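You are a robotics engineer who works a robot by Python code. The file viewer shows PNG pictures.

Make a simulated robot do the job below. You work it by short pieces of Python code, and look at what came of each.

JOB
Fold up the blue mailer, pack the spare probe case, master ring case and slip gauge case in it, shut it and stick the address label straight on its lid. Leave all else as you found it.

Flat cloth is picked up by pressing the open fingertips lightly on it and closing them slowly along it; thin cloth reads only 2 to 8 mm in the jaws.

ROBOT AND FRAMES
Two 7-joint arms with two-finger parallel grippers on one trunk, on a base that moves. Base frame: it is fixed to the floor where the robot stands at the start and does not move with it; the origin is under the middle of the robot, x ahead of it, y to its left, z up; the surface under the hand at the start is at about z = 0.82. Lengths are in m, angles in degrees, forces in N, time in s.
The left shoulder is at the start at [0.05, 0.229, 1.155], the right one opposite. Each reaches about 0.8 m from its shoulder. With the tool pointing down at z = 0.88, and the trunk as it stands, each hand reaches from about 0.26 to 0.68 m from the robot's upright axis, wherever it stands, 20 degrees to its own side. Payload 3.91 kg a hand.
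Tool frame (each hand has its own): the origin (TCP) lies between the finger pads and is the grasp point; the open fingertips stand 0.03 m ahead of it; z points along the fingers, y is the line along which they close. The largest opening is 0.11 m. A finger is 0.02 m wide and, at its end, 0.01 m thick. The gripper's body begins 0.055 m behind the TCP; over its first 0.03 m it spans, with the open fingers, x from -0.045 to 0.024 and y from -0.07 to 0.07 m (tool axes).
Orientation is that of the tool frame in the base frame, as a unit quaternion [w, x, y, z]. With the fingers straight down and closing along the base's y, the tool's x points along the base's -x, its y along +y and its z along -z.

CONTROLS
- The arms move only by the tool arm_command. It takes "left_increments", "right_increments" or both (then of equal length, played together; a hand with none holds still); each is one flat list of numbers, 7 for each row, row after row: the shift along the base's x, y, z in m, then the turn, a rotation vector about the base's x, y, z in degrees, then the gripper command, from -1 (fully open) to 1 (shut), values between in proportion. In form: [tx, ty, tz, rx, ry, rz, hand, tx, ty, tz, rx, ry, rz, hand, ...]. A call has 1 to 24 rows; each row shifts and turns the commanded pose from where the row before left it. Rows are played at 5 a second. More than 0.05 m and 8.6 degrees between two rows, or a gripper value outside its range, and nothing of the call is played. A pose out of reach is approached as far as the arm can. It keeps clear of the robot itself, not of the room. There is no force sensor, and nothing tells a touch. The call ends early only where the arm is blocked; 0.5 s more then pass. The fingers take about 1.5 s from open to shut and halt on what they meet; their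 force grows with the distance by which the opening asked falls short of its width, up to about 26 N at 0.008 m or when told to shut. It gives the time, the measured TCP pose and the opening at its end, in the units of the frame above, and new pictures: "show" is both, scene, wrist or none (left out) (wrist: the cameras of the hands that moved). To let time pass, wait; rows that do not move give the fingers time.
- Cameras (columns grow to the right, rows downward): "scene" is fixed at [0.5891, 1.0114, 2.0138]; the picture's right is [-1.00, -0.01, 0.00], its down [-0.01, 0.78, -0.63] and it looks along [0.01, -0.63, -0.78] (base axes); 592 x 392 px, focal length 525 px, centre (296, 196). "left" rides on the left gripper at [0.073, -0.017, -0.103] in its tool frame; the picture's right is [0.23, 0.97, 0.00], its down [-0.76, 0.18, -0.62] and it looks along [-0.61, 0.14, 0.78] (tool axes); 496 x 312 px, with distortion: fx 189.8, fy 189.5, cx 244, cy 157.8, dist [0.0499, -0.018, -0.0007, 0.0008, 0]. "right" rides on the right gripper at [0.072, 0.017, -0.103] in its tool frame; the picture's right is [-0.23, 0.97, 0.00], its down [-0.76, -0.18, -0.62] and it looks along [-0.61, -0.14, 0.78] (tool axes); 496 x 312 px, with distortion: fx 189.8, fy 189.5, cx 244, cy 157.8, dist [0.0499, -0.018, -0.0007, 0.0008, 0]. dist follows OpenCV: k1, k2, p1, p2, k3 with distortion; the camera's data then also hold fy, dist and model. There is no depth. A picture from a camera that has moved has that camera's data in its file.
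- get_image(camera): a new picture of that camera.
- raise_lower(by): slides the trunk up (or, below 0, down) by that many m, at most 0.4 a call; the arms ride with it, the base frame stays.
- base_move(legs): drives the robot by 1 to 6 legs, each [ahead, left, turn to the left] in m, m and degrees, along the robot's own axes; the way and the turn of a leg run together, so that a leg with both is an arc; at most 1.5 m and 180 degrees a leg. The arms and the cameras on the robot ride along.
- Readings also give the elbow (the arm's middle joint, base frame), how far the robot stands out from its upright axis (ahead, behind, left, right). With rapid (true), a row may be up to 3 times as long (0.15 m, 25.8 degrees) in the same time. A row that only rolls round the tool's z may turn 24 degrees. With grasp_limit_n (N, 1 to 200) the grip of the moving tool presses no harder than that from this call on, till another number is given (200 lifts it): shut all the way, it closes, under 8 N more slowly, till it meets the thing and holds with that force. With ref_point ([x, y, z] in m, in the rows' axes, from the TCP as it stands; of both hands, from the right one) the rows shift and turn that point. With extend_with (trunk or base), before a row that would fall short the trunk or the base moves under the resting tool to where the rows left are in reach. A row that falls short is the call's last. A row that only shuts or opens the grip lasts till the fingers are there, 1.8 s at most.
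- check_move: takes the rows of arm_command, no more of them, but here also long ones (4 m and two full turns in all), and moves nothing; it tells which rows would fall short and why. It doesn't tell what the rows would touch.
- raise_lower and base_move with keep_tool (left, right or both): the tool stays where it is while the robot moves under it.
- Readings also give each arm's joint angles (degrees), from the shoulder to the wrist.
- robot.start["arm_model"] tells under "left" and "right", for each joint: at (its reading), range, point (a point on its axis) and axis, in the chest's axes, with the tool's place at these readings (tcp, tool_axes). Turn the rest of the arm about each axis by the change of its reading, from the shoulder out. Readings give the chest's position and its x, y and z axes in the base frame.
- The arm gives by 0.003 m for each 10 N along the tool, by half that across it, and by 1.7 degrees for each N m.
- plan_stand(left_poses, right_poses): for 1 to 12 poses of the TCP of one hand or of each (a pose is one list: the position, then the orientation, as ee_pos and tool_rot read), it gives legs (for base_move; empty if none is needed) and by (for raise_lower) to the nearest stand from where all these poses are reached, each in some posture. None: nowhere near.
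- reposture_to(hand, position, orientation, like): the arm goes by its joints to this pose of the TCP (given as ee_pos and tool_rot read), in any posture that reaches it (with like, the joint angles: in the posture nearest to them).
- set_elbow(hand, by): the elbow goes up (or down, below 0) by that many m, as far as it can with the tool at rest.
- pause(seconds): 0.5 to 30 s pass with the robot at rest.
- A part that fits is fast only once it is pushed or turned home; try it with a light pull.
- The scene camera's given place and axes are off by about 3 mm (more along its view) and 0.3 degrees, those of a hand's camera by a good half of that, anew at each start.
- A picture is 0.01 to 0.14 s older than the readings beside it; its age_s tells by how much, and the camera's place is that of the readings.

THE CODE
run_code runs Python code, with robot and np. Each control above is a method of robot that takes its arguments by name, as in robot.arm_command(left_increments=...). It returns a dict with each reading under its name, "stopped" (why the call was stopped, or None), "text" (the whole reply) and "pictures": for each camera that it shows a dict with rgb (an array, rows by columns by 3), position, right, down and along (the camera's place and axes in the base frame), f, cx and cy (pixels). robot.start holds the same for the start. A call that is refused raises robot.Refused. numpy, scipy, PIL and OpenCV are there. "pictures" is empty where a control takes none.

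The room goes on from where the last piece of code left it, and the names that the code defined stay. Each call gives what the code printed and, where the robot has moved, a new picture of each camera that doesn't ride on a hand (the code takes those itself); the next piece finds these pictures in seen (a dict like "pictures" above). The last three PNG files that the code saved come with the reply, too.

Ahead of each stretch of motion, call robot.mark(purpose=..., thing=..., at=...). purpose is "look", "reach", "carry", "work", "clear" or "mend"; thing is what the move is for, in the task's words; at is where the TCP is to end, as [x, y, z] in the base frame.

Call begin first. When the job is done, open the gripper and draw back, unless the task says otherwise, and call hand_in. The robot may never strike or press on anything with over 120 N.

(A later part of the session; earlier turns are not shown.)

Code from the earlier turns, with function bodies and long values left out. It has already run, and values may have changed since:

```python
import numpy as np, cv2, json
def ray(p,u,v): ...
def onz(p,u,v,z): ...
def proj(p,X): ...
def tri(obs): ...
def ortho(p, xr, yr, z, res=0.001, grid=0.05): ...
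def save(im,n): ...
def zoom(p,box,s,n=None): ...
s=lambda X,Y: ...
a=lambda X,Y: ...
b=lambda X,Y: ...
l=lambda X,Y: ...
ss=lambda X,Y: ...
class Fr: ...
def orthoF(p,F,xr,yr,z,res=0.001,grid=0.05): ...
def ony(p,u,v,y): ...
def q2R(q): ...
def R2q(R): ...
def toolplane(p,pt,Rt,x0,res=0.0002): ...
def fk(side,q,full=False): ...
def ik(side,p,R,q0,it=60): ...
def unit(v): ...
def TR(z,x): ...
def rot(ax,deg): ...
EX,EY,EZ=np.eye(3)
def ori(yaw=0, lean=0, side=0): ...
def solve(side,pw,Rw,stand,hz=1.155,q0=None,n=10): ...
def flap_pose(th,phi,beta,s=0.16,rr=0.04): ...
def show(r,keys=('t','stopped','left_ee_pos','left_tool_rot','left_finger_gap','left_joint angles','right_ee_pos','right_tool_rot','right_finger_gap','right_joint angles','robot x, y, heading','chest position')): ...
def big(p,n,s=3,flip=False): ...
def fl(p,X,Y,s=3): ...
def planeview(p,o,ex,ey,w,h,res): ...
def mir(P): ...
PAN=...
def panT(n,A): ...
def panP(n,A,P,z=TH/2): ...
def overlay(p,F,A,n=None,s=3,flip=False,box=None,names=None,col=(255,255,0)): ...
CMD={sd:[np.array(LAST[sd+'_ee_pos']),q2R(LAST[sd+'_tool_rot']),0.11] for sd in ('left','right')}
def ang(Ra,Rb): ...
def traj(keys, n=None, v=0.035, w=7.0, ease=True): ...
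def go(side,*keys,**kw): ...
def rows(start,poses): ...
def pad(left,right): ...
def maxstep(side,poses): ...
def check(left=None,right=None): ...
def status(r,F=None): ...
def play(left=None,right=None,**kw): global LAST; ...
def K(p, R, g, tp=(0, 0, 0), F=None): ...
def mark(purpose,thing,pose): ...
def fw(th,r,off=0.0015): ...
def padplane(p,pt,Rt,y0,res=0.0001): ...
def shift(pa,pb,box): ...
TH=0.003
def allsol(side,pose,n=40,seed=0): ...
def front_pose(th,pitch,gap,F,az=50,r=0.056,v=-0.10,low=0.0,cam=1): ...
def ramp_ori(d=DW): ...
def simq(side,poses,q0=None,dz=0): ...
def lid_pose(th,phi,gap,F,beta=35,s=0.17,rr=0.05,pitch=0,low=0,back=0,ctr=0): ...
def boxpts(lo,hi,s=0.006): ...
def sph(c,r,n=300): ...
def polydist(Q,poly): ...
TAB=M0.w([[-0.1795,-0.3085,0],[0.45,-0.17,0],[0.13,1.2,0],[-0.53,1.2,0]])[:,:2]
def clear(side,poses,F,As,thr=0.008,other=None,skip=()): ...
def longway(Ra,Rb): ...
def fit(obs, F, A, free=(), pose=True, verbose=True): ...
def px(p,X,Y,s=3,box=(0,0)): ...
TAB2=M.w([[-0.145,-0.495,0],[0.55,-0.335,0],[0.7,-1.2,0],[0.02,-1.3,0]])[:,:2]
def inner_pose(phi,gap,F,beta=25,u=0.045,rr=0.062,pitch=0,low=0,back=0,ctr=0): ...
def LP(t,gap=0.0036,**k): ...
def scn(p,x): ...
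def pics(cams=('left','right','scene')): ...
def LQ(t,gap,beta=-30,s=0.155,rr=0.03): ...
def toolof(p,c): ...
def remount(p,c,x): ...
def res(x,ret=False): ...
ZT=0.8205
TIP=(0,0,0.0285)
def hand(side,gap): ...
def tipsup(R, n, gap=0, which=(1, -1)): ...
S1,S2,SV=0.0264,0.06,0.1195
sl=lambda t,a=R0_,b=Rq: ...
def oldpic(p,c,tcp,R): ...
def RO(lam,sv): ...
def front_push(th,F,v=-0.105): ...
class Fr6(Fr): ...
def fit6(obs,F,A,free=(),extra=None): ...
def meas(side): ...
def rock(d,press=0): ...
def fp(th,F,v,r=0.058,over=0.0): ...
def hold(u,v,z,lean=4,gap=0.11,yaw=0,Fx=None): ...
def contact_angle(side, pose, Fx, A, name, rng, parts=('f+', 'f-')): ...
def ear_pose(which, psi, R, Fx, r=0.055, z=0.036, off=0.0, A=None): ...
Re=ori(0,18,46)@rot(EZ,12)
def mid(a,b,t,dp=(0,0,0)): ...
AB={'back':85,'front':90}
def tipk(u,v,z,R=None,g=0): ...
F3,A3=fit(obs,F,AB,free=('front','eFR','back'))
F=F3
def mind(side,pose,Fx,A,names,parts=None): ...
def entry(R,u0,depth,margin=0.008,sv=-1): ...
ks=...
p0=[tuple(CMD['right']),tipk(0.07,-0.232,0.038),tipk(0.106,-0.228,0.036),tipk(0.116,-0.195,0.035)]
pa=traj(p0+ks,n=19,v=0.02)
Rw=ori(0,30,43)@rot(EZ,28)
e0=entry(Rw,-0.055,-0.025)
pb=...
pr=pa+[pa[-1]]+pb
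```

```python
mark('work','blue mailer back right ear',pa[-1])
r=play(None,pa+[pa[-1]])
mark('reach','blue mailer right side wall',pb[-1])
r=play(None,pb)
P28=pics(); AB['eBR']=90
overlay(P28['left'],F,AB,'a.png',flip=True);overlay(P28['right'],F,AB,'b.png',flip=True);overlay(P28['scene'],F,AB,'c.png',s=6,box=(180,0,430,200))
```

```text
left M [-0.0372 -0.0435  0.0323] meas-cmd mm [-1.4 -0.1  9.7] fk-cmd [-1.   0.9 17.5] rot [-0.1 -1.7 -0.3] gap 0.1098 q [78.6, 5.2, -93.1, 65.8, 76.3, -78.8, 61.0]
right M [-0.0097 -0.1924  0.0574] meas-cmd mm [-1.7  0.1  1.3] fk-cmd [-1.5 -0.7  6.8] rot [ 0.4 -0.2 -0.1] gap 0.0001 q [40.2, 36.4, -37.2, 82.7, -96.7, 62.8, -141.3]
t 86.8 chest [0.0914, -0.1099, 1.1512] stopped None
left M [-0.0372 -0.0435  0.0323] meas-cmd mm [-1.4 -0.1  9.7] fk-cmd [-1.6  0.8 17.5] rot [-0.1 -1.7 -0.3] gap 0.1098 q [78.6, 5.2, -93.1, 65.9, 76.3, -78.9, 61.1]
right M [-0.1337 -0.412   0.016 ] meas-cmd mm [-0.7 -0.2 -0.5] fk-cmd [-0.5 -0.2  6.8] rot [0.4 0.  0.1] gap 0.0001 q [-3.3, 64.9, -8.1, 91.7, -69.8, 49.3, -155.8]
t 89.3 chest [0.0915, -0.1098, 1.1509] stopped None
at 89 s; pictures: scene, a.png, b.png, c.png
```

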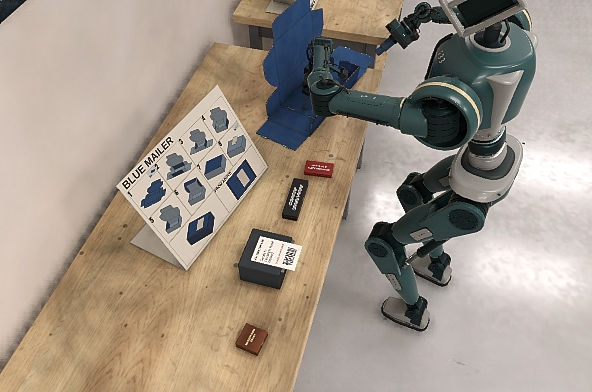

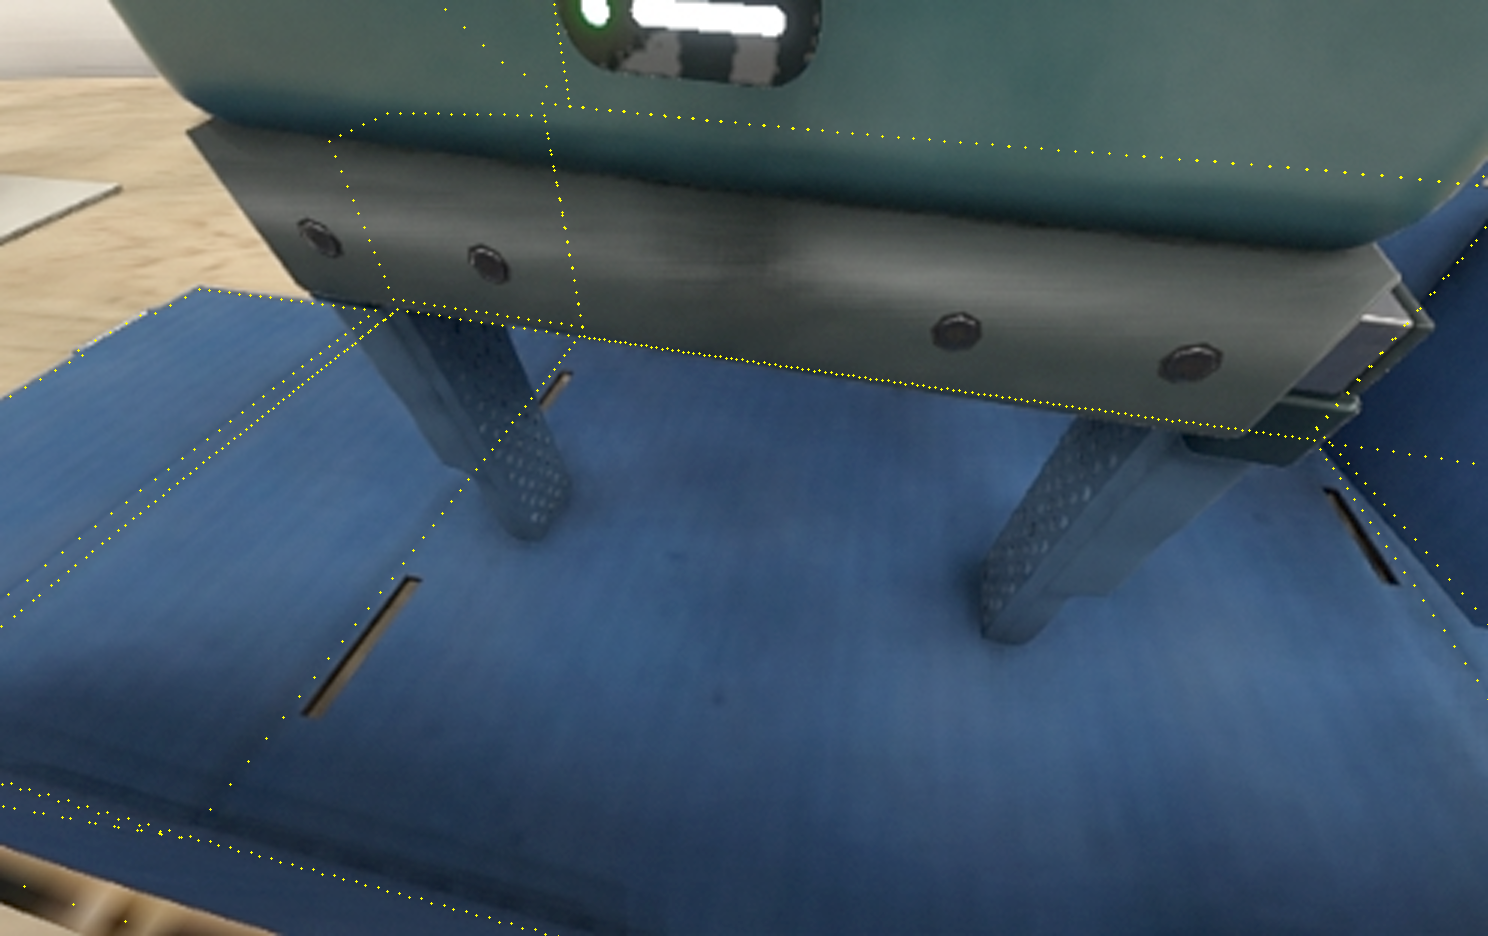

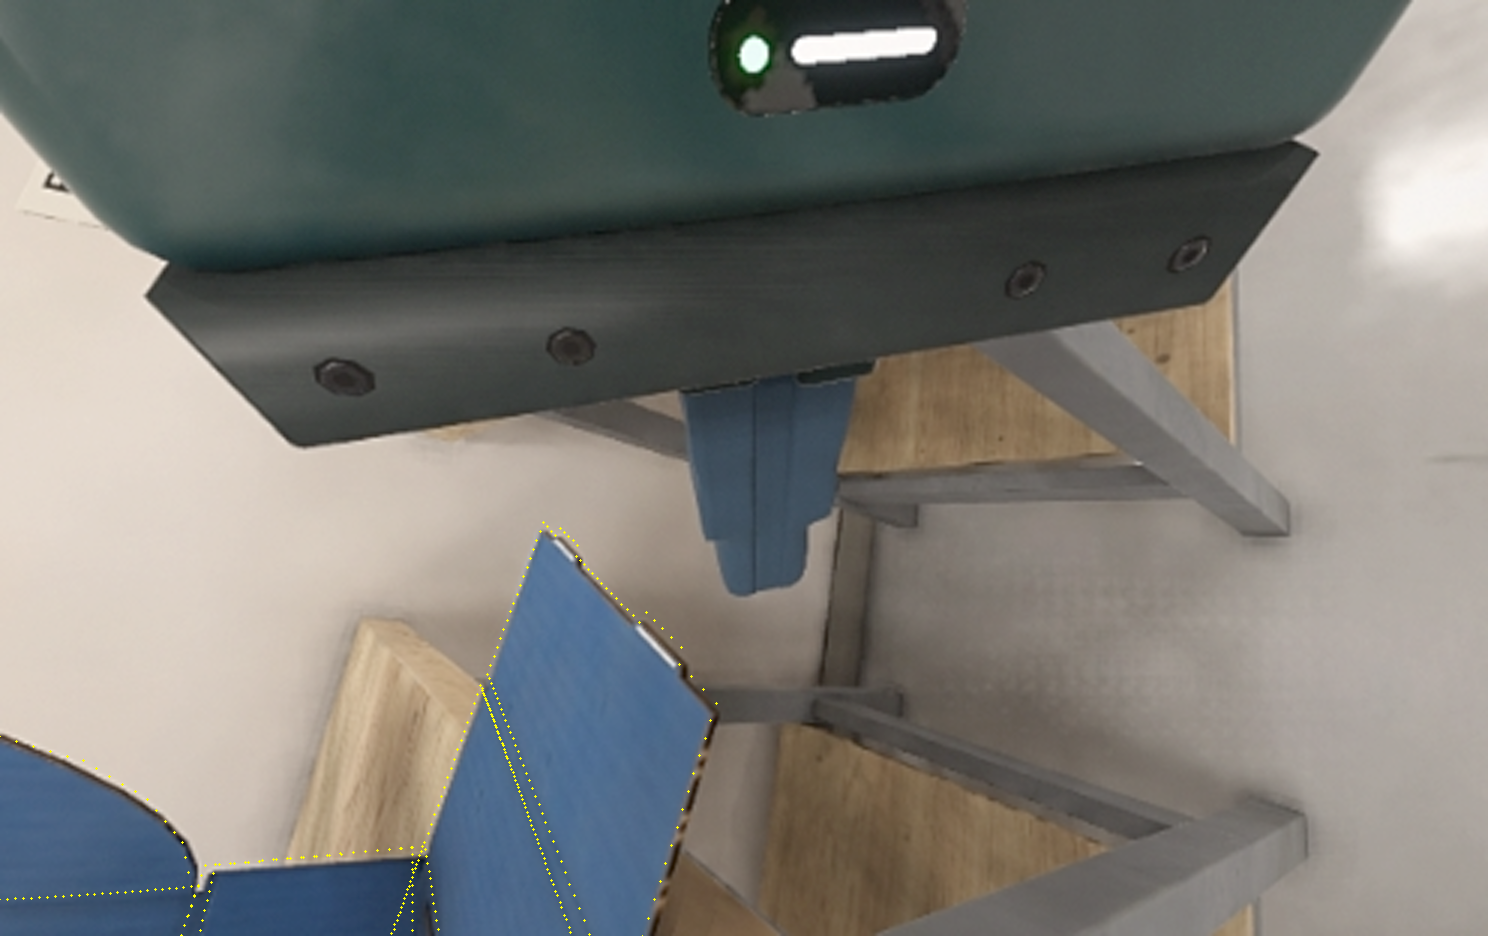

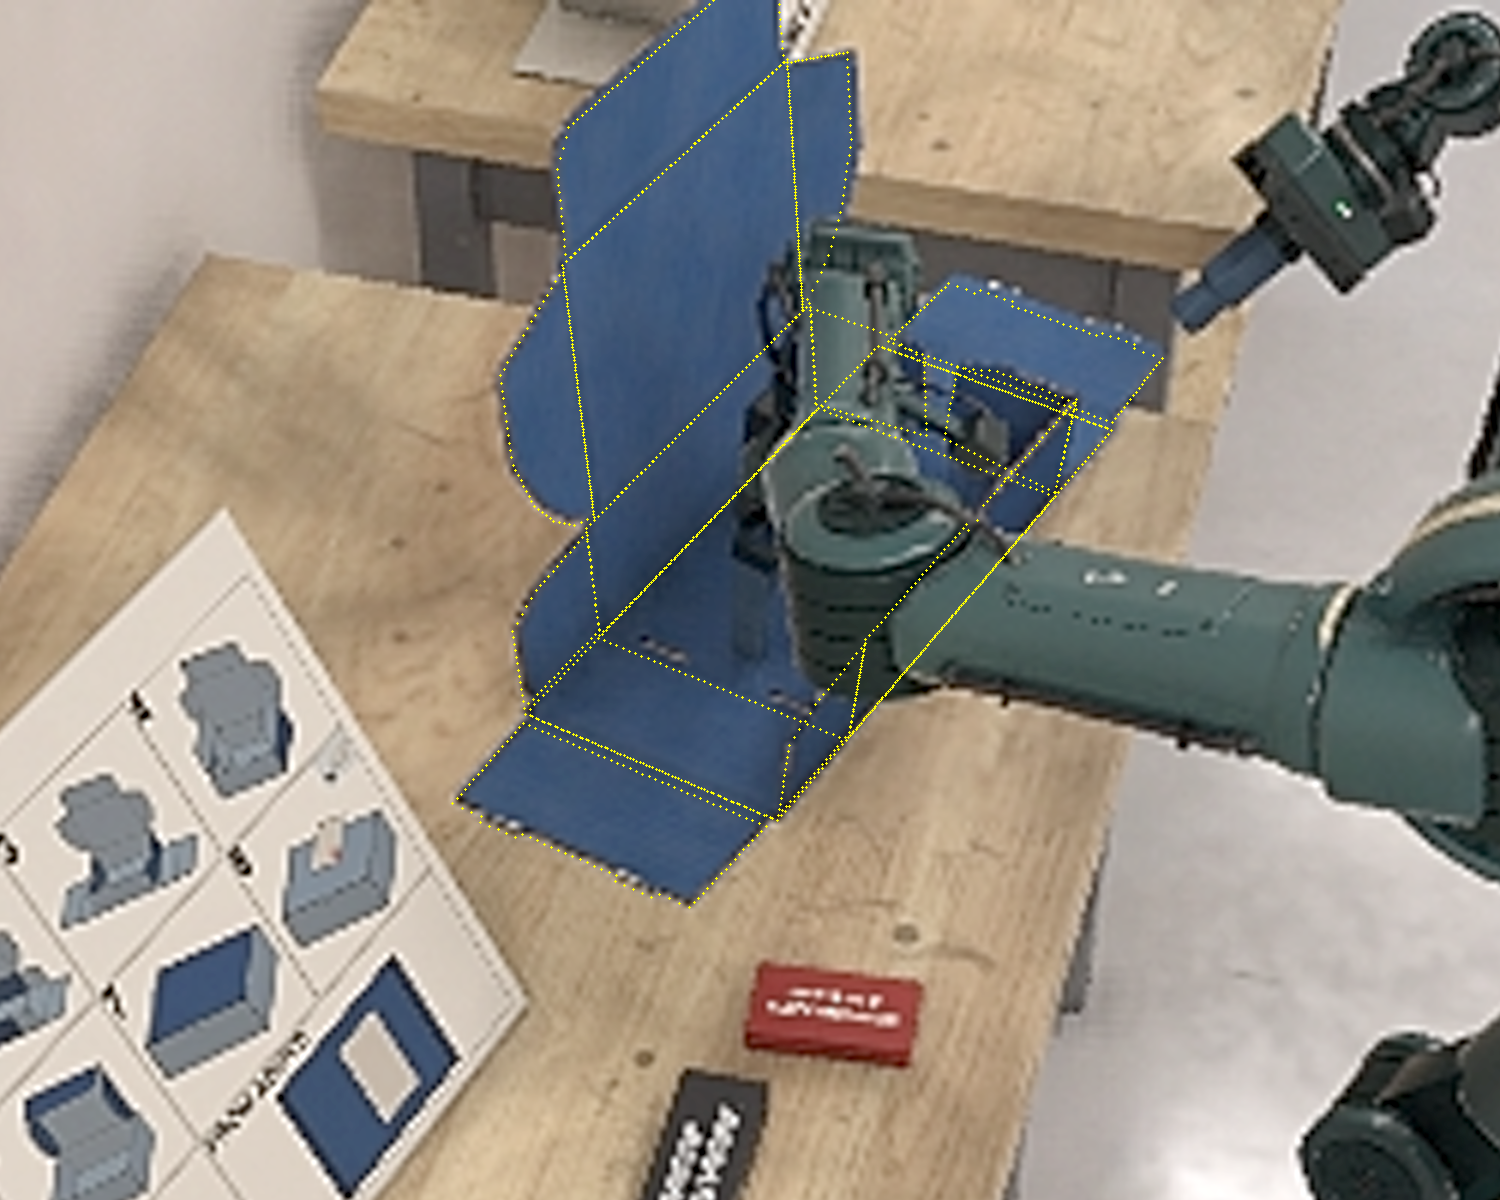

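```python
pR=P28['right']; pL=P28['left']
obs=[fl(pR,718,714)+('iR',(-0.0755,-0.2806)),fl(pR,545,530)+('iR',(0.0755,-0.2806)),fl(pR,424,857)+('eBR',(0.086,-0.2),0),fl(pR,213,870)+('eBR',(0.14,-0.2),0),
fl(pL,413,578)+('base',(-S1,SV)),fl(pL,314,714)+('base',(-S2,SV)),fl(pL,1331,489)+('base',(S2,-SV)),fl(pL,1396,585)+('base',(S1,-SV)),fl(pL,200,287)+('iL',(0.0755,0.2806)),fl(pL,1478,622)+('eBR',(0.086,-0.2))]
F4,A4=fit(obs,F,AB,free=('eBR','back'))
F=F4
def wallA(th,ph,S='R',A=None):
    A=dict(A or AB); A['s'+S]=th; A['t'+S]=ph/2; A['i'+S]=ph/2; return A
def wall_pose(th,ph,a,gap,r=0.048,u=-0.012,lean=8,roll=0,S='R',Fx=None,over=0.0,sq=0.0,out_v=0.1265):
    Fx=Fx or F; sv=-1 if S=='R' else 1
    R=ori(0,lean,-sv*a)@rot(EZ,-sv*roll); Rn,tn=panT('i'+S,wallA(th,ph,S))
    c=Rn@np.array([u,sv*(0.207+r),0])+tn; out=-Rn[:,2]
    def place(g):
        ys=(g/2+0.0005,g/2+0.009) if g>0.02 else (-g/2-0.009,g/2+0.009)
        C=np.array([[x,-sv*y,0.028] for x in(-0.009,0.009) for y in ys])@R.T
        ref=R@np.array([0,-sv*(g/2+0.002*(g>0)),0.028]); d=((C-ref)@(-out)).max()
        return c+(d-over)*out-ref
    if gap is None:
        gs=np.linspace(0,0.11,221); e=[]
        for g in gs:
            p=place(g); zz=np.linspace(-0.055,0.028,30); X=np.array([[x,sv*g/2,z] for x in(-0.009,0.009) for z in zz])@R.T+p; X=X[X[:,2]<0.078]
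            e.append((sv*X[:,1]).min()-out_v if len(X) else 1)
        e=np.array(e); ok=np.where(e<0)[0]; gap=gs[min(ok[-1]+1,220)] if len(ok) else 0
    return (Fx.w(place(gap)),Fx.R@R,max(gap-sq,0))
SCH=[(90,32,48,0.025),(90,46,44,0.058),(90,66,38,0.066),(90,88,30,None),(90,108,18,None),(90,128,6,None),(90,148,2,None),(90,165,0,None),(90,180,0,None)]
for th,ph,a,g in SCH:
    k=wall_pose(th,ph,a,g); A=wallA(th,ph); tips=[F.l(k[0]+k[1]@np.array([0,s_*k[2]/2,0.0285])).round(3) for s_ in(1,-1)]
    print(ph,a,round(k[2],3),tips,mind('right',k,F,A,['iR','sR','tR'],['f+']).round(3),mind('right',k,F,A,['iR','sR','tR'],['f-']).round(3),simq('right',[k])[0][:2])
    clear('right',[k],F,A,thr=0.015,other=[meas('left')],skip=('iR','sR','tR','eFR','eBR'))
```

```text
in M: [-0.031  -0.0808  0.    ] dyaw -2.75 {'eBR': np.float64(59.3), 'back': np.float64(81.8)} res mm [ 4.6  3.1  8.1 11.5  2.3  2.3  5.   4.8  1.3 26.4]
32 48 0.025 [array([-0.012, -0.102,  0.124]), array([-0.012, -0.119,  0.106])] [-0.001  0.051  0.044] [0.005 0.02  0.013] (array([  45.,   43.,  -34.,   89.,  -85.,   78., -149.]), 0.0)
   right clear
46 44 0.058 [array([-0.012, -0.091,  0.117]), array([-0.012, -0.132,  0.076])] [-0.001  0.051  0.045] [0.011 0.005 0.005] (array([  45.,   43.,  -36.,   89.,  -89.,   78., -149.]), 0.0)
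   right clear
66 38 0.066 [array([-0.012, -0.08 ,  0.103]), array([-0.012, -0.132,  0.062])] [-0.001  0.05   0.044] [0.019 0.005 0.013] (array([  47.,   41.,  -39.,   91.,  -94.,   79., -145.]), 0.0)
   right clear
88 30 0.062 [array([-0.012, -0.074,  0.085]), array([-0.012, -0.127,  0.054])] [-0.001  0.047  0.04 ] [ 0.018 -0.     0.011] (array([  50.,   39.,  -43.,   92., -102.,   82., -141.]), 0.0001)
   right clear
108 18 0.056 [array([-0.012, -0.074,  0.068]), array([-0.012, -0.127,  0.051])] [-0.001  0.044  0.037] [0.015 0.    0.009] (array([  54.,   36.,  -48.,   92., -111.,   89., -136.]), 0.0)
   right clear
128 6 0.046 [array([-0.012, -0.081,  0.052]), array([-0.012, -0.127,  0.047])] [-0.001  0.04   0.033] [0.01  0.    0.004] (array([  57.,   32.,  -54.,   92., -120.,   96., -133.]), 0.0002)
   right ('body', 'OTHER') rows 0 - 0 min (0, 12)
148 2 0.035 [array([-0.012, -0.092,  0.039]), array([-0.012, -0.127,  0.038])] [-0.001  0.03   0.023] [0.009 0.    0.002] (array([  57.,   31.,  -55.,   91., -124.,   98., -133.]), 0.0)
   right ('body', 'OTHER') rows 0 - 0 min (0, 11)
165 0 0.022 [array([-0.012, -0.104,  0.031]), array([-0.012, -0.127,  0.031])] [-0.001  0.019  0.012] [0.007 0.    0.001] (array([  56.,   31.,  -56.,   90., -125.,   98., -134.]), 0.0)
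   right ('body', 'OTHER') rows 0 - 0 min (0, 15)
180 0 0.02 [array([-0.012, -0.117,  0.028]), array([-0.012, -0.138,  0.028])] [-0.001  0.006 -0.   ] [0.018 0.011 0.011] (array([  56.,   32.,  -56.,   91., -125.,   97., -135.]), 0.0)
   right clear
at 89 s; pictures: none, as the robot has not moved
```

```python
F4,A4=fit(obs[:-1],F3,AB,free=('eBR','back'))
F=F4
def wall_pose(th,ph,a,gap,r=0.048,u=-0.012,lean=8,roll=0,S='R',Fx=None,over=0.0,sq=0.0,out_v=0.1265):
    Fx=Fx or F; sv=-1 if S=='R' else 1
    R=ori(0,lean,-sv*a)@rot(EZ,-sv*roll); Rn,tn=panT('i'+S,wallA(th,ph,S))
    c=Rn@np.array([u,sv*(0.207+r),0])+tn; out=-Rn[:,2]
    def place(g):
        ys=(g/2+0.0005,g/2+0.009) if (gap is None or g>0.005) else (-g/2-0.009,g/2+0.009)
        C=np.array([[x,-sv*y,0.028] for x in(-0.009,0.009) for y in ys])@R.T
        ref=R@np.array([0,-sv*(g/2+0.002*(g>0)),0.028]); d=((C-ref)@(-out)).max()
        return c+(d-over)*out-ref
    g=gap
    if gap is None:
        gs=np.linspace(0,0.11,221); e=[]
        for g in gs:
            p=place(g); zz=np.linspace(-0.055,0.028,30); X=np.array([[x,sv*g/2,z] for x in(-0.009,0.009) for z in zz])@R.T+p; X=X[X[:,2]<0.078]
            e.append((sv*X[:,1]).min()-out_v if len(X) else 1)
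        e=np.array(e); ok=np.where(e<0)[0]; g=gs[min(ok[-1]+1,220)] if len(ok) else 0
    return (Fx.w(place(g)),Fx.R@R,max(g-sq,0))
e1=entry(Rw,-0.055,0.005); e2=entry(Rw,-0.055,0.03,margin=0.004)
RS=[(18,12,46,28,28,-0.04,0.05),(34,20,50,24,22,-0.032,0.048),(52,25,52,19,15,-0.025,0.048),(71,28,52,14,8,-0.018,0.048)]
ks=[e1,e2]+[wall_pose(th,ph,a,0,r=r_,u=u,lean=ln,roll=ro) for th,ph,a,ln,ro,u,r_ in RS]+[wall_pose(90,32,48,0.02,lean=10,roll=2),wall_pose(90,46,44,0.056)]
for k,(th,ph) in zip(ks,[(0,0),(0,0)]+[x[:2] for x in RS]+[(90,32),(90,46)]):
    print(th,ph,F.l(k[0]+k[1]@np.array(TIP)).round(3),mind('right',k,F,wallA(th,ph),['iR','sR','table','table2','fR']).round(3),mind('right',k,F,wallA(th,ph),['iR'],['body','cam']).round(3))
pr=go('right',*ks,v=0.022); check(None,pr)
clear('right',pr,F,AB,thr=0.012,other=[meas('left')],skip=('iR','sR','tR'))
```

```text
in M: [-0.0343 -0.0825  0.    ] dyaw -3.37 {'eBR': np.float64(56.0), 'back': np.float64(74.3)} res mm [0.3 1.9 2.7 3.8 0.4 1.2 0.5 1.  0.4]
0 0 [-0.053 -0.299 -0.021] [0.012 0.088 0.07  0.023 0.219] [0.067]
0 0 [-0.04  -0.281 -0.034] [0.004 0.074 0.057 0.027 0.201] [0.042]
18 12 [-0.04  -0.252  0.041] [-0.001  0.05   0.049  0.077  0.163] [0.041]
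34 20 [-0.032 -0.231  0.079] [-0.001  0.05   0.074  0.107  0.133] [0.045]
52 25 [-0.025 -0.196  0.111] [-0.001  0.048  0.103  0.146  0.108] [0.057]
71 28 [-0.018 -0.15   0.128] [-0.001  0.046  0.12   0.185  0.099] [0.067]
90 32 [-0.012 -0.109  0.117] [-0.001  0.024  0.101  0.21   0.08 ] [0.075]
90 46 [-0.012 -0.111  0.097] [-0.001  0.004  0.07   0.202  0.075] [0.08]
19 rows {'right': (np.float64(0.0259), np.float64(4.17))}
every row is in reach
   right ('f-', 'eFR') rows 17 - 18 min (18, 7)
at 89 s; pictures: scene
```

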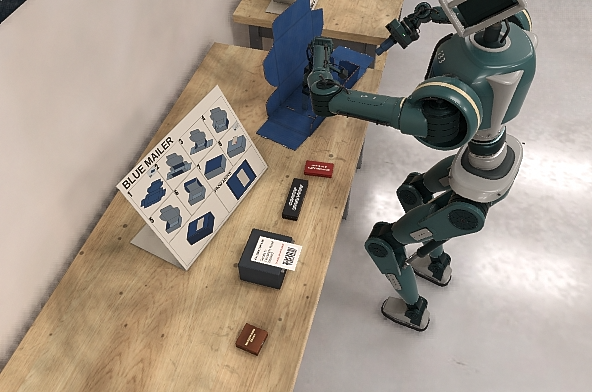

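```python
obs2=obs[:2]+[fl(pR,424,857)+('eBR',(0.086,-0.124),0),fl(pR,213,870)+('eBR',(0.154,-0.124),0)]+obs[4:-1]
F,A4=fit(obs2,F3,AB,free=('back',))
e1=entry(Rw,-0.055,0.005); e2=entry(Rw,-0.055,0.03,margin=0.004)
ks=[e1,e2]+[wall_pose(th,ph,a,0,r=r_,u=u,lean=ln,roll=ro) for th,ph,a,ln,ro,u,r_ in RS]+[wall_pose(90,32,48,0.02,lean=10,roll=2),wall_pose(90,46,44,0.056)]
pr=go('right',*ks,v=0.02)
mark('work','blue mailer right side wall',pr[-1])
r=play(None,pr)
P29=pics(); A=wallA(90,46)
overlay(P29['left'],F,A,'a.png',flip=True);overlay(P29['right'],F,A,'b.png',flip=True);overlay(P29['scene'],F,A,'c.png',s=6,box=(180,0,430,200))
```

```text
in M: [-0.0348 -0.0822  0.    ] dyaw -3.46 {'back': np.float64(86.0)} res mm [0.7 1.4 5.3 0.4 0.6 1.6 1.  1.5 0.3]
left M [-0.0371 -0.0437  0.0323] meas-cmd mm [-1.3 -0.2  9.7] fk-cmd [-1.4  0.1 17.6] rot [-0.2 -1.8 -0.2] gap 0.1098 q [78.6, 5.1, -93.1, 65.8, 76.3, -78.8, 61.1]
right M [-0.0587 -0.2111  0.1201] meas-cmd mm [-0.1  0.4  2.7] fk-cmd [-0.   0.8  9.7] rot [ 0.7 -0.4  0.1] gap 0.0569 q [44.4, 43.9, -36.1, 91.6, -87.7, 76.4, -147.5]
t 93.7 chest [0.0913, -0.1097, 1.1509] stopped None
at 94 s; pictures: scene, a.png, b.png, c.png
```

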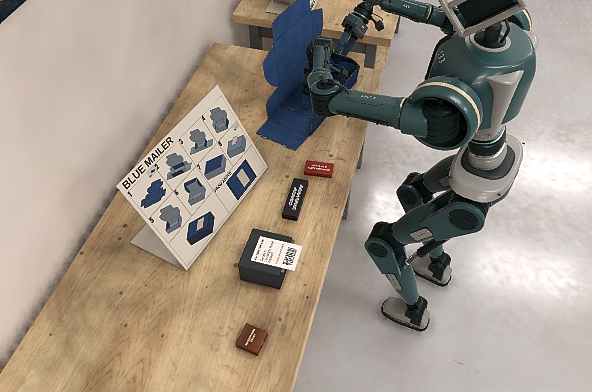

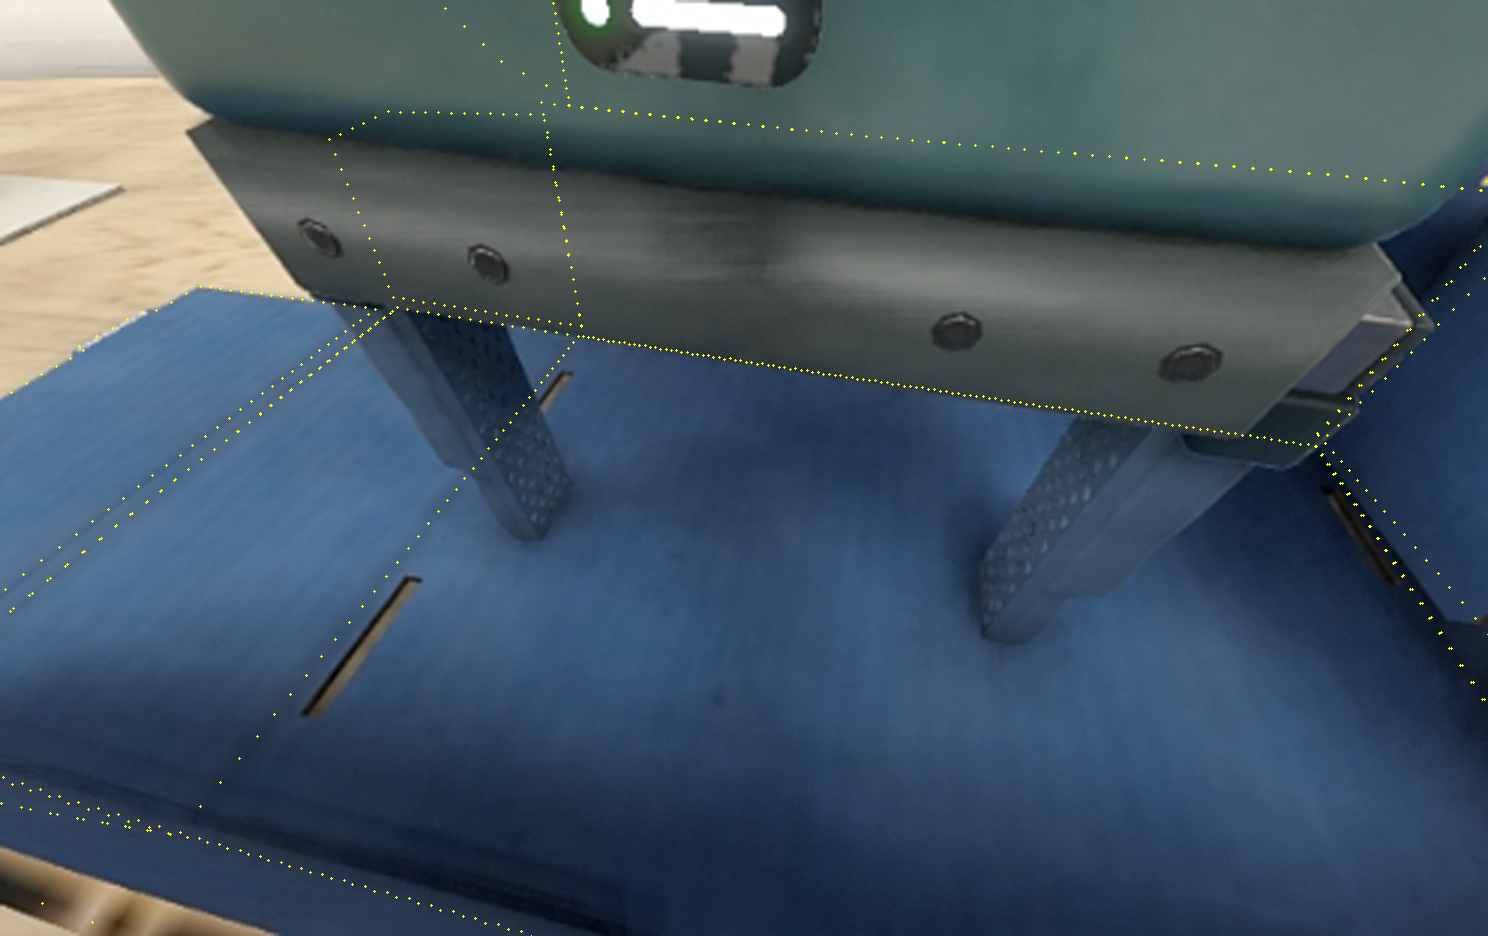

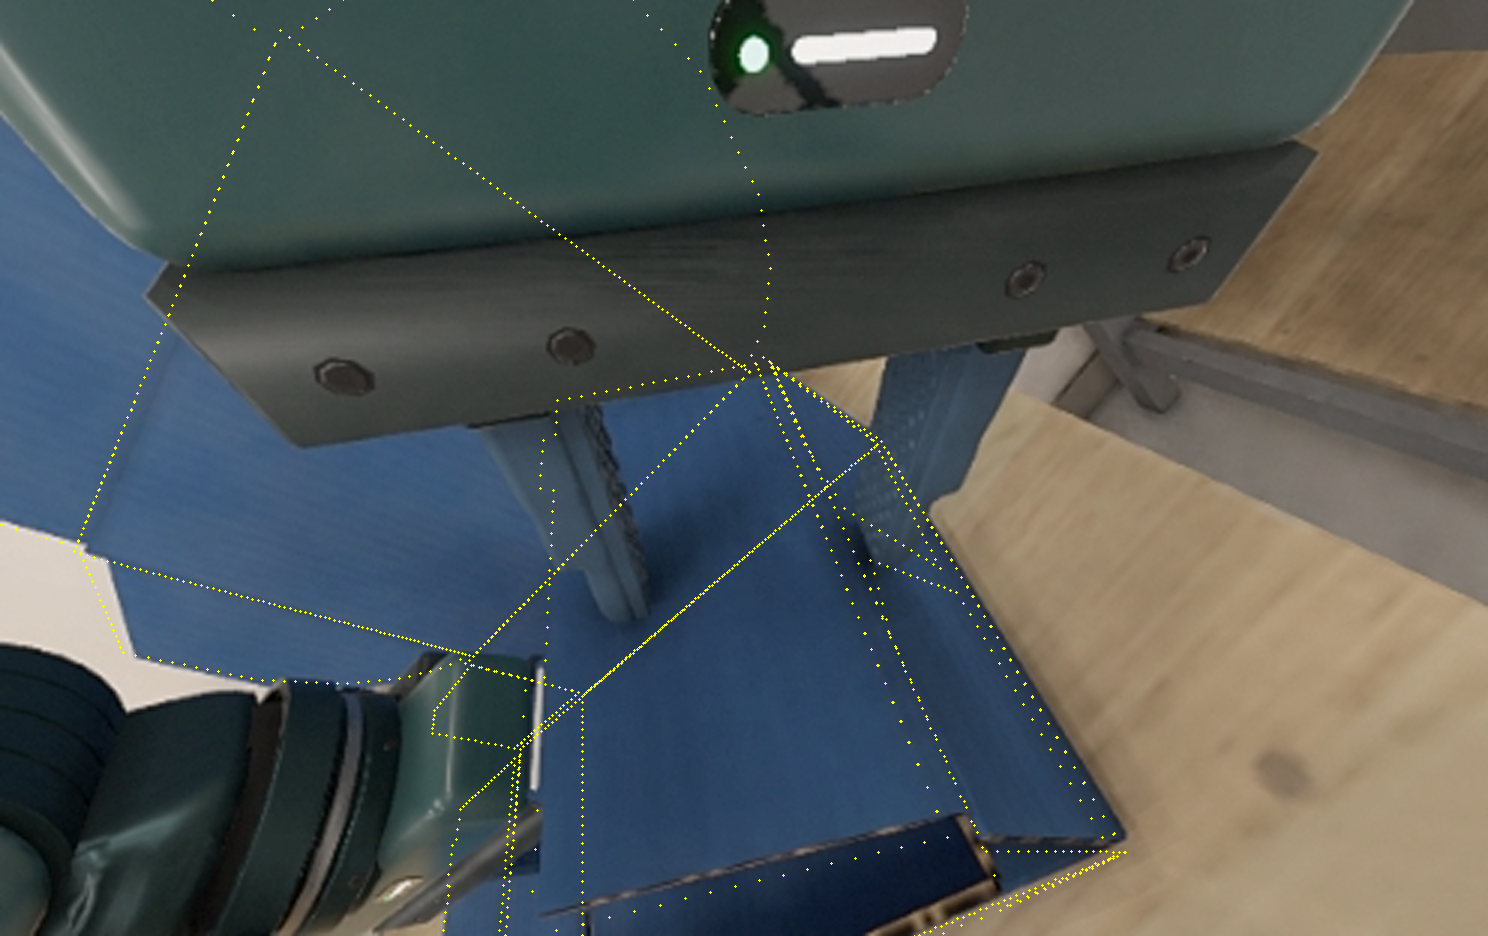

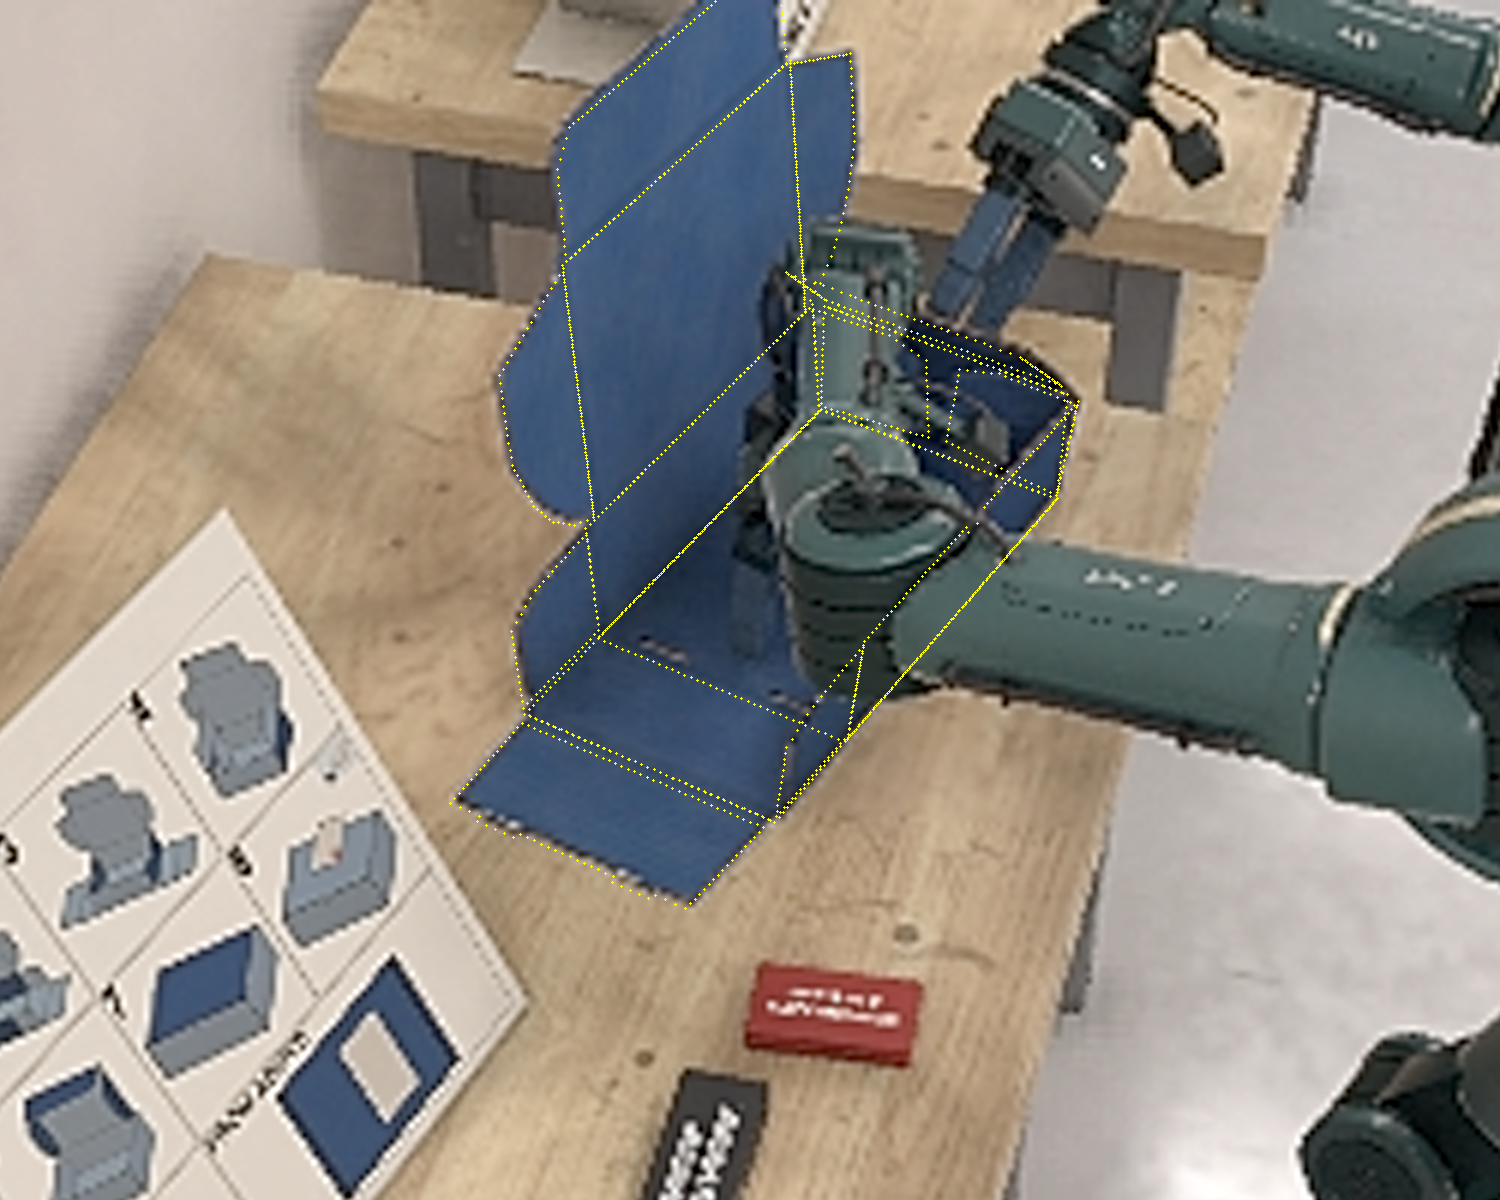

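```python
ks=[wall_pose(90,66,38,0.065,over=0.002),wall_pose(90,88,29,None,over=0.002),wall_pose(90,108,17,None,over=0.002,sq=0.001),wall_pose(90,128,6,None,over=0.002,sq=0.002),wall_pose(90,145,2,None,over=0.002,sq=0.002)]
pr=go('right',*ks,n=12,v=0.015,w=5)
check(None,pr)
mark('work','blue mailer right inner wall',pr[-1])
r=play(None,pr)
P30=pics(); A=wallA(90,145)
overlay(P30['left'],F,A,'a.png',flip=True,names=['iR','sR','base']);overlay(P30['right'],F,A,'b.png',flip=True,names=['iR','sR','base','tR']);overlay(P30['scene'],F,A,'c.png',s=6,box=(180,0,430,200))
```

```text
12 rows {'right': (np.float64(0.0091), np.float64(4.1))}
every row is in reach
left M [-0.0371 -0.0437  0.0323] meas-cmd mm [-1.3 -0.2  9.7] fk-cmd [-0.9  1.  17.6] rot [-0.2 -1.9 -0.2] gap 0.1098 q [78.6, 5.2, -93.1, 65.8, 76.3, -78.8, 61.1]
right M [-0.0585 -0.1903  0.0694] meas-cmd mm [-1.2  0.8  2.3] fk-cmd [-0.1 -0.3  9.8] rot [-0.2 -0.1 -0. ] gap 0.033 q [60.0, 33.4, -60.7, 92.5, -119.8, 95.1, -129.6]
t 96.5 chest [0.0913, -0.1098, 1.1508] stopped None
at 96 s; pictures: scene, a.png, b.png, c.png
```

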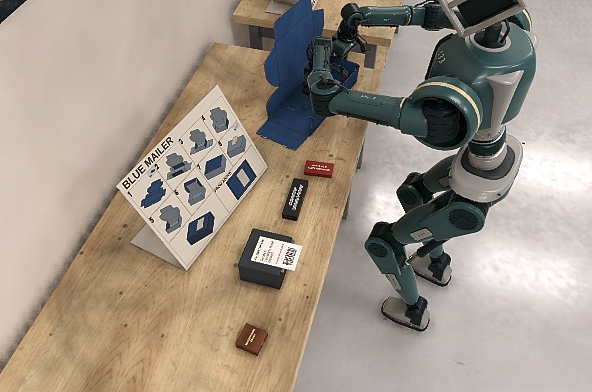

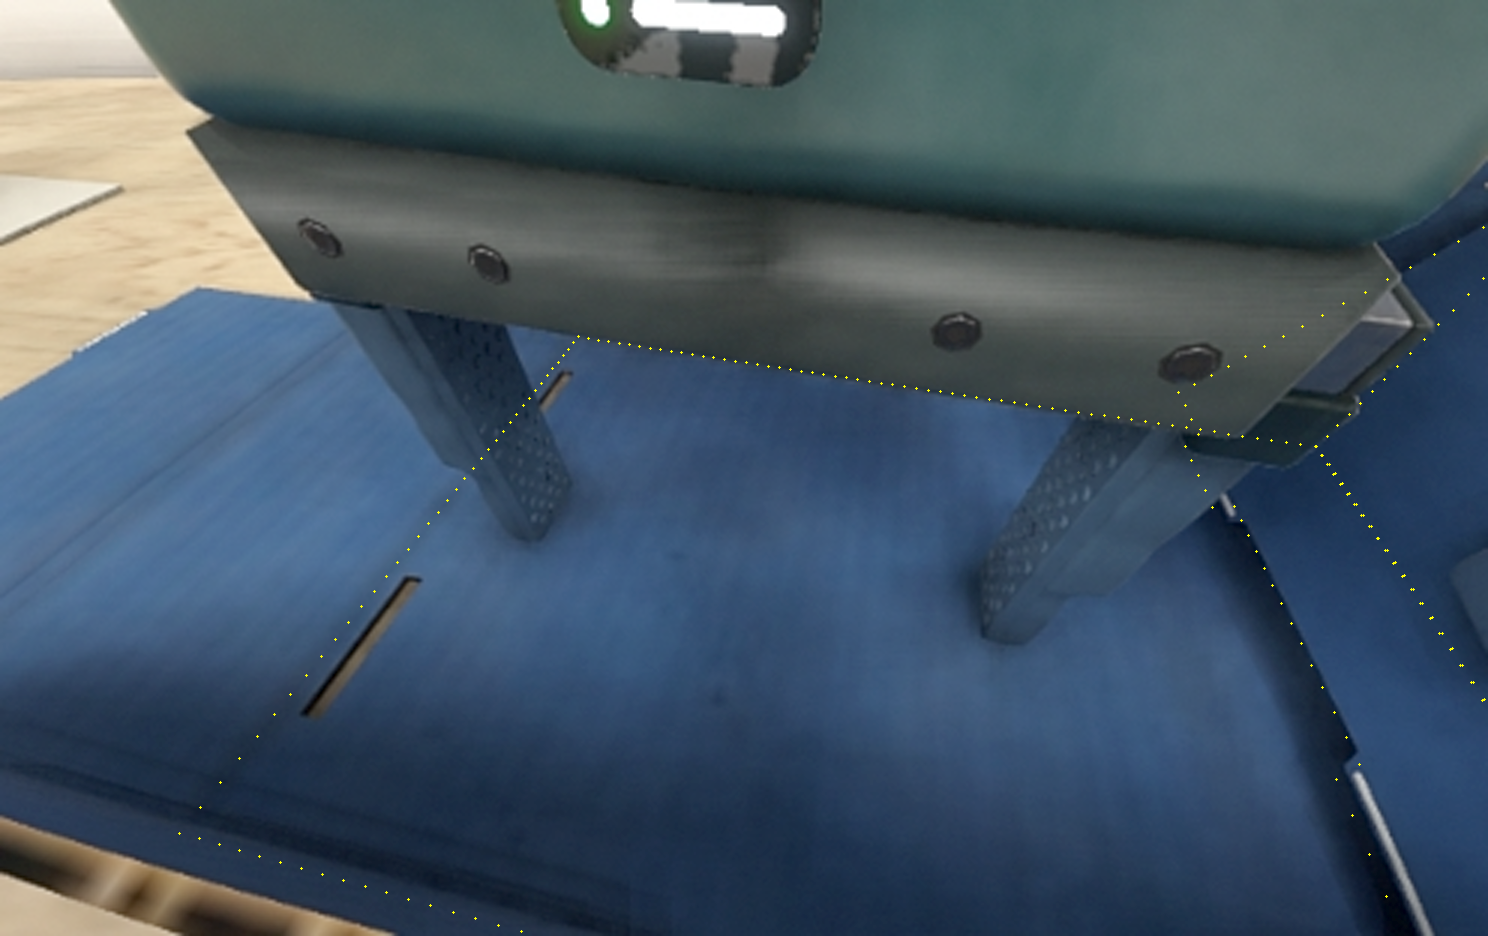

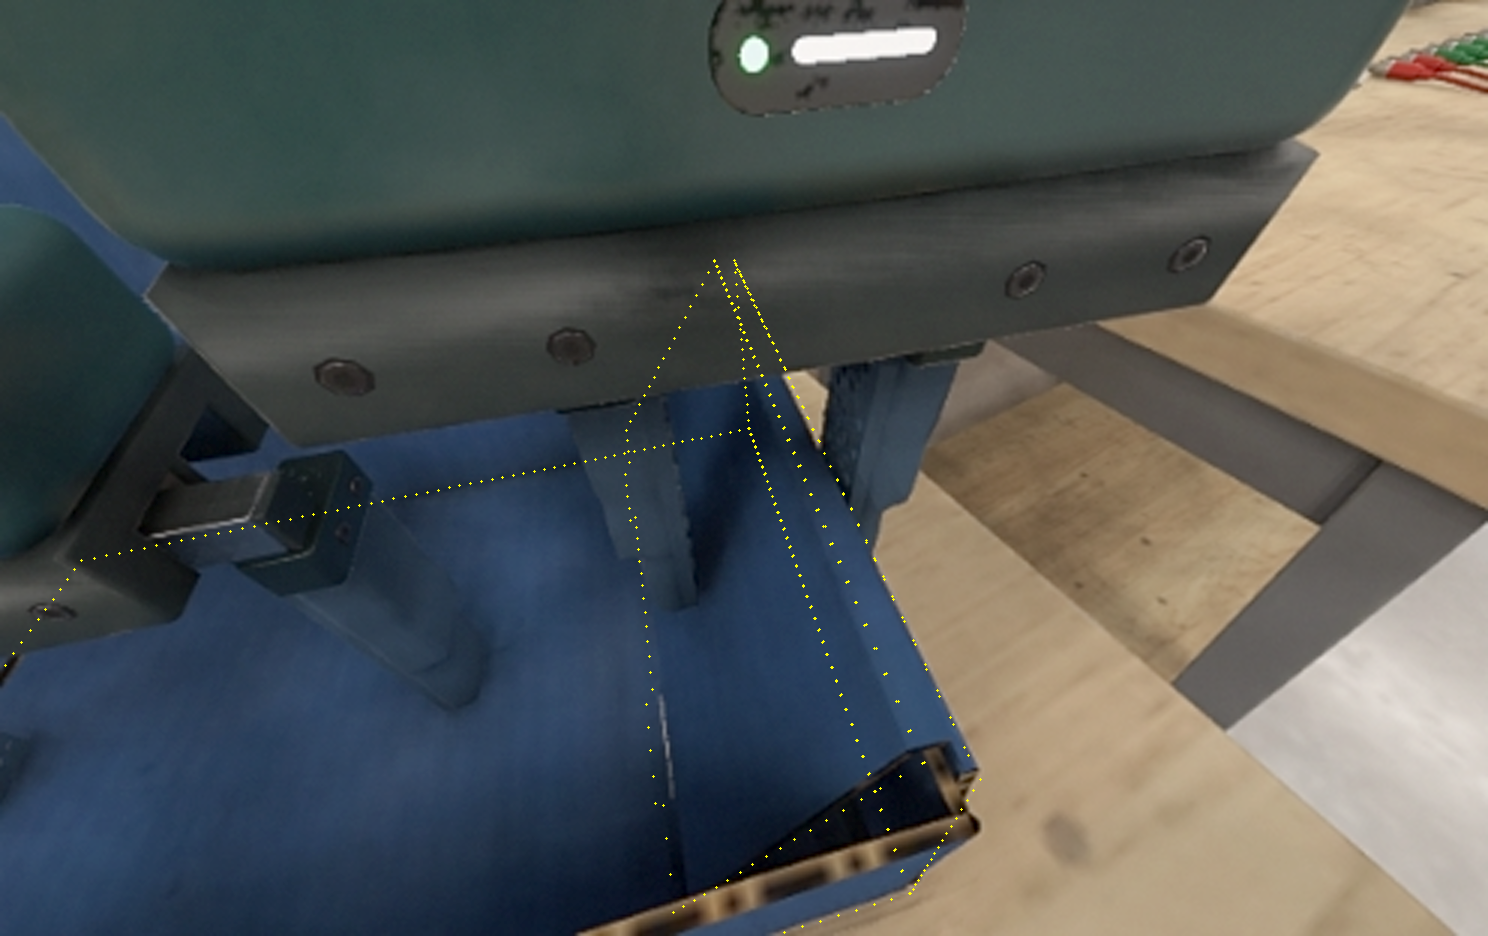

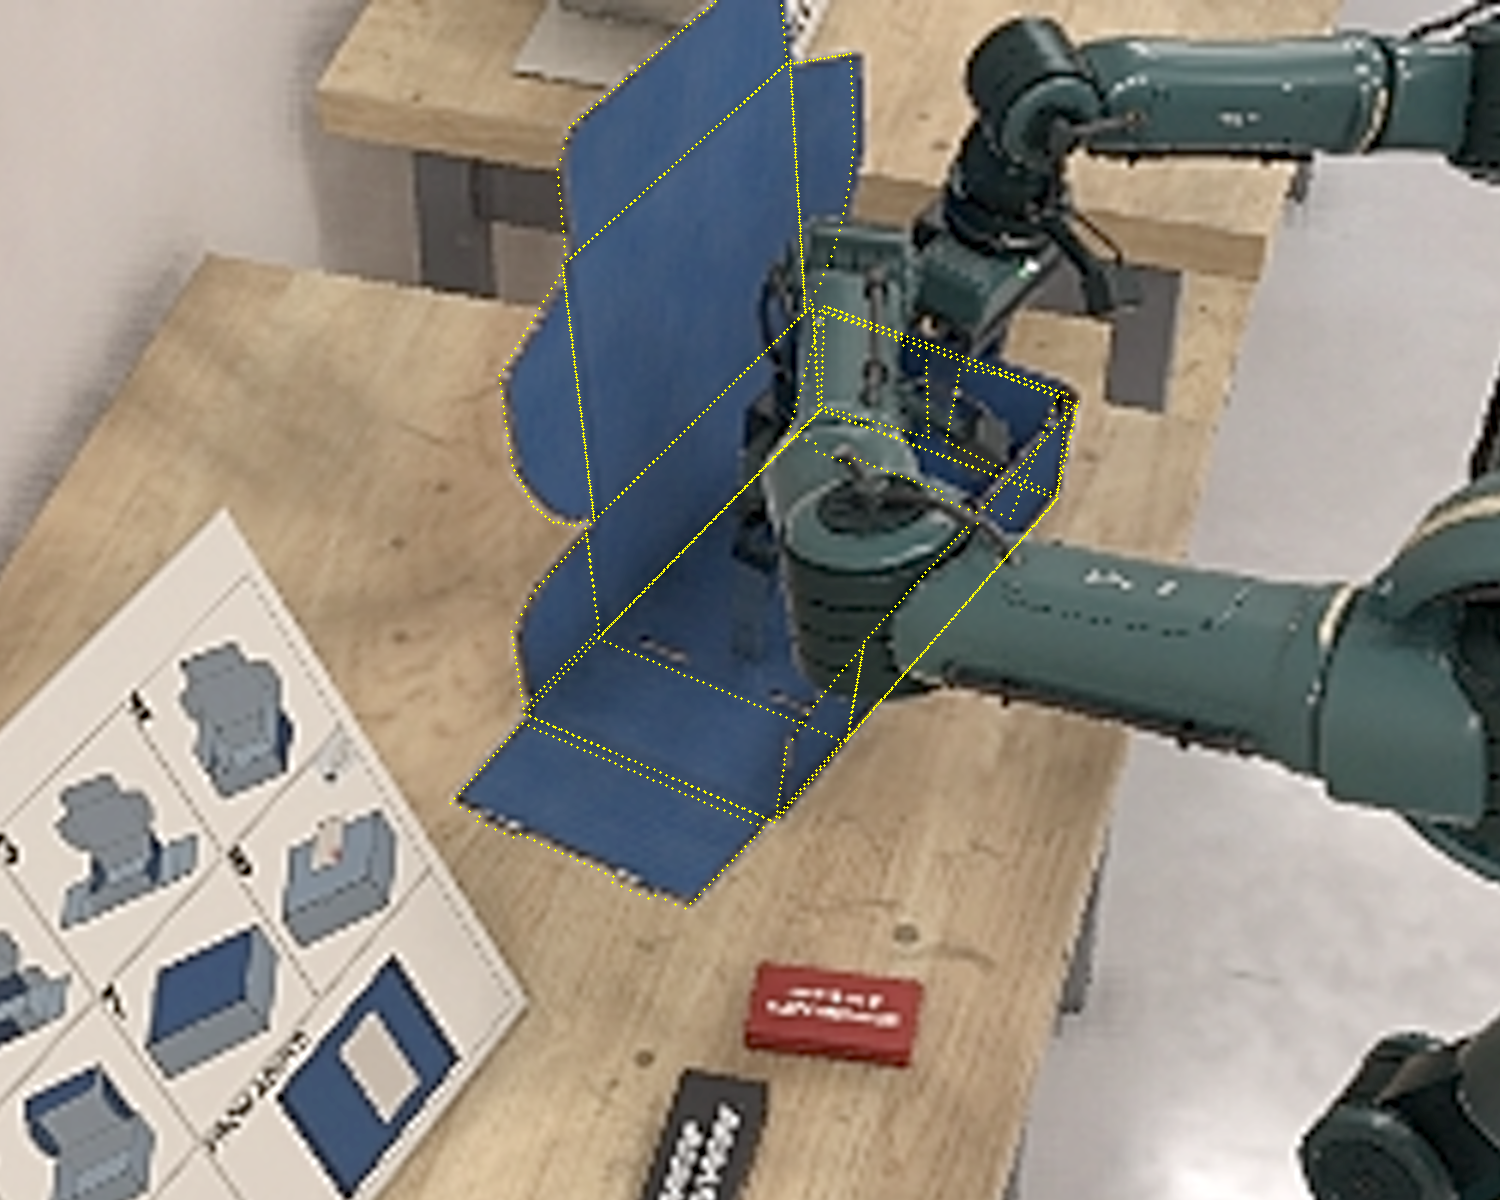

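```python
k1=wall_pose(90,160,0,None,r=0.052,over=0.001,sq=0.004); print(F.l(k1[0]),k1[2])
kf=K([-0.012,-0.1215,0.021],ori(0,8,0),0.0,TIP,F)
k2=K([-0.012,-0.1195,0.023],ori(0,8,0),0.008,TIP,F)
pr=go('right',k1,k2,kf,n=7); pr+=[pr[-1]]*2
mark('work','blue mailer right inner wall',pr[-1])
r=play(None,pr)
P31=pics(); A=wallA(90,180)
overlay(P31['left'],F,A,'a.png',flip=True,names=[]);overlay(P31['right'],F,A,'b.png',flip=True,names=[])
```

```text
[-0.01589685 -0.11337435  0.05737865] 0.0225
left M [-0.0376 -0.0434  0.0324] meas-cmd mm [-1.8  0.1  9.8] fk-cmd [ 0.3  0.1 18.1] rot [-0.2 -2.  -0.5] gap 0.1098 q [78.6, 5.1, -93.2, 65.7, 76.1, -78.6, 60.9]
right M [-0.0582 -0.1979  0.0642] meas-cmd mm [-0.1  4.6 15. ] fk-cmd [ 1.   3.1 22.3] rot [ 1.3 -0.3  0.2] gap 0.018 q [59.5, 34.4, -61.1, 92.4, -120.0, 94.1, -130.7]
t 98.4 chest [0.0905, -0.1088, 1.1515] stopped None
at 98 s; pictures: scene, a.png, b.png
```

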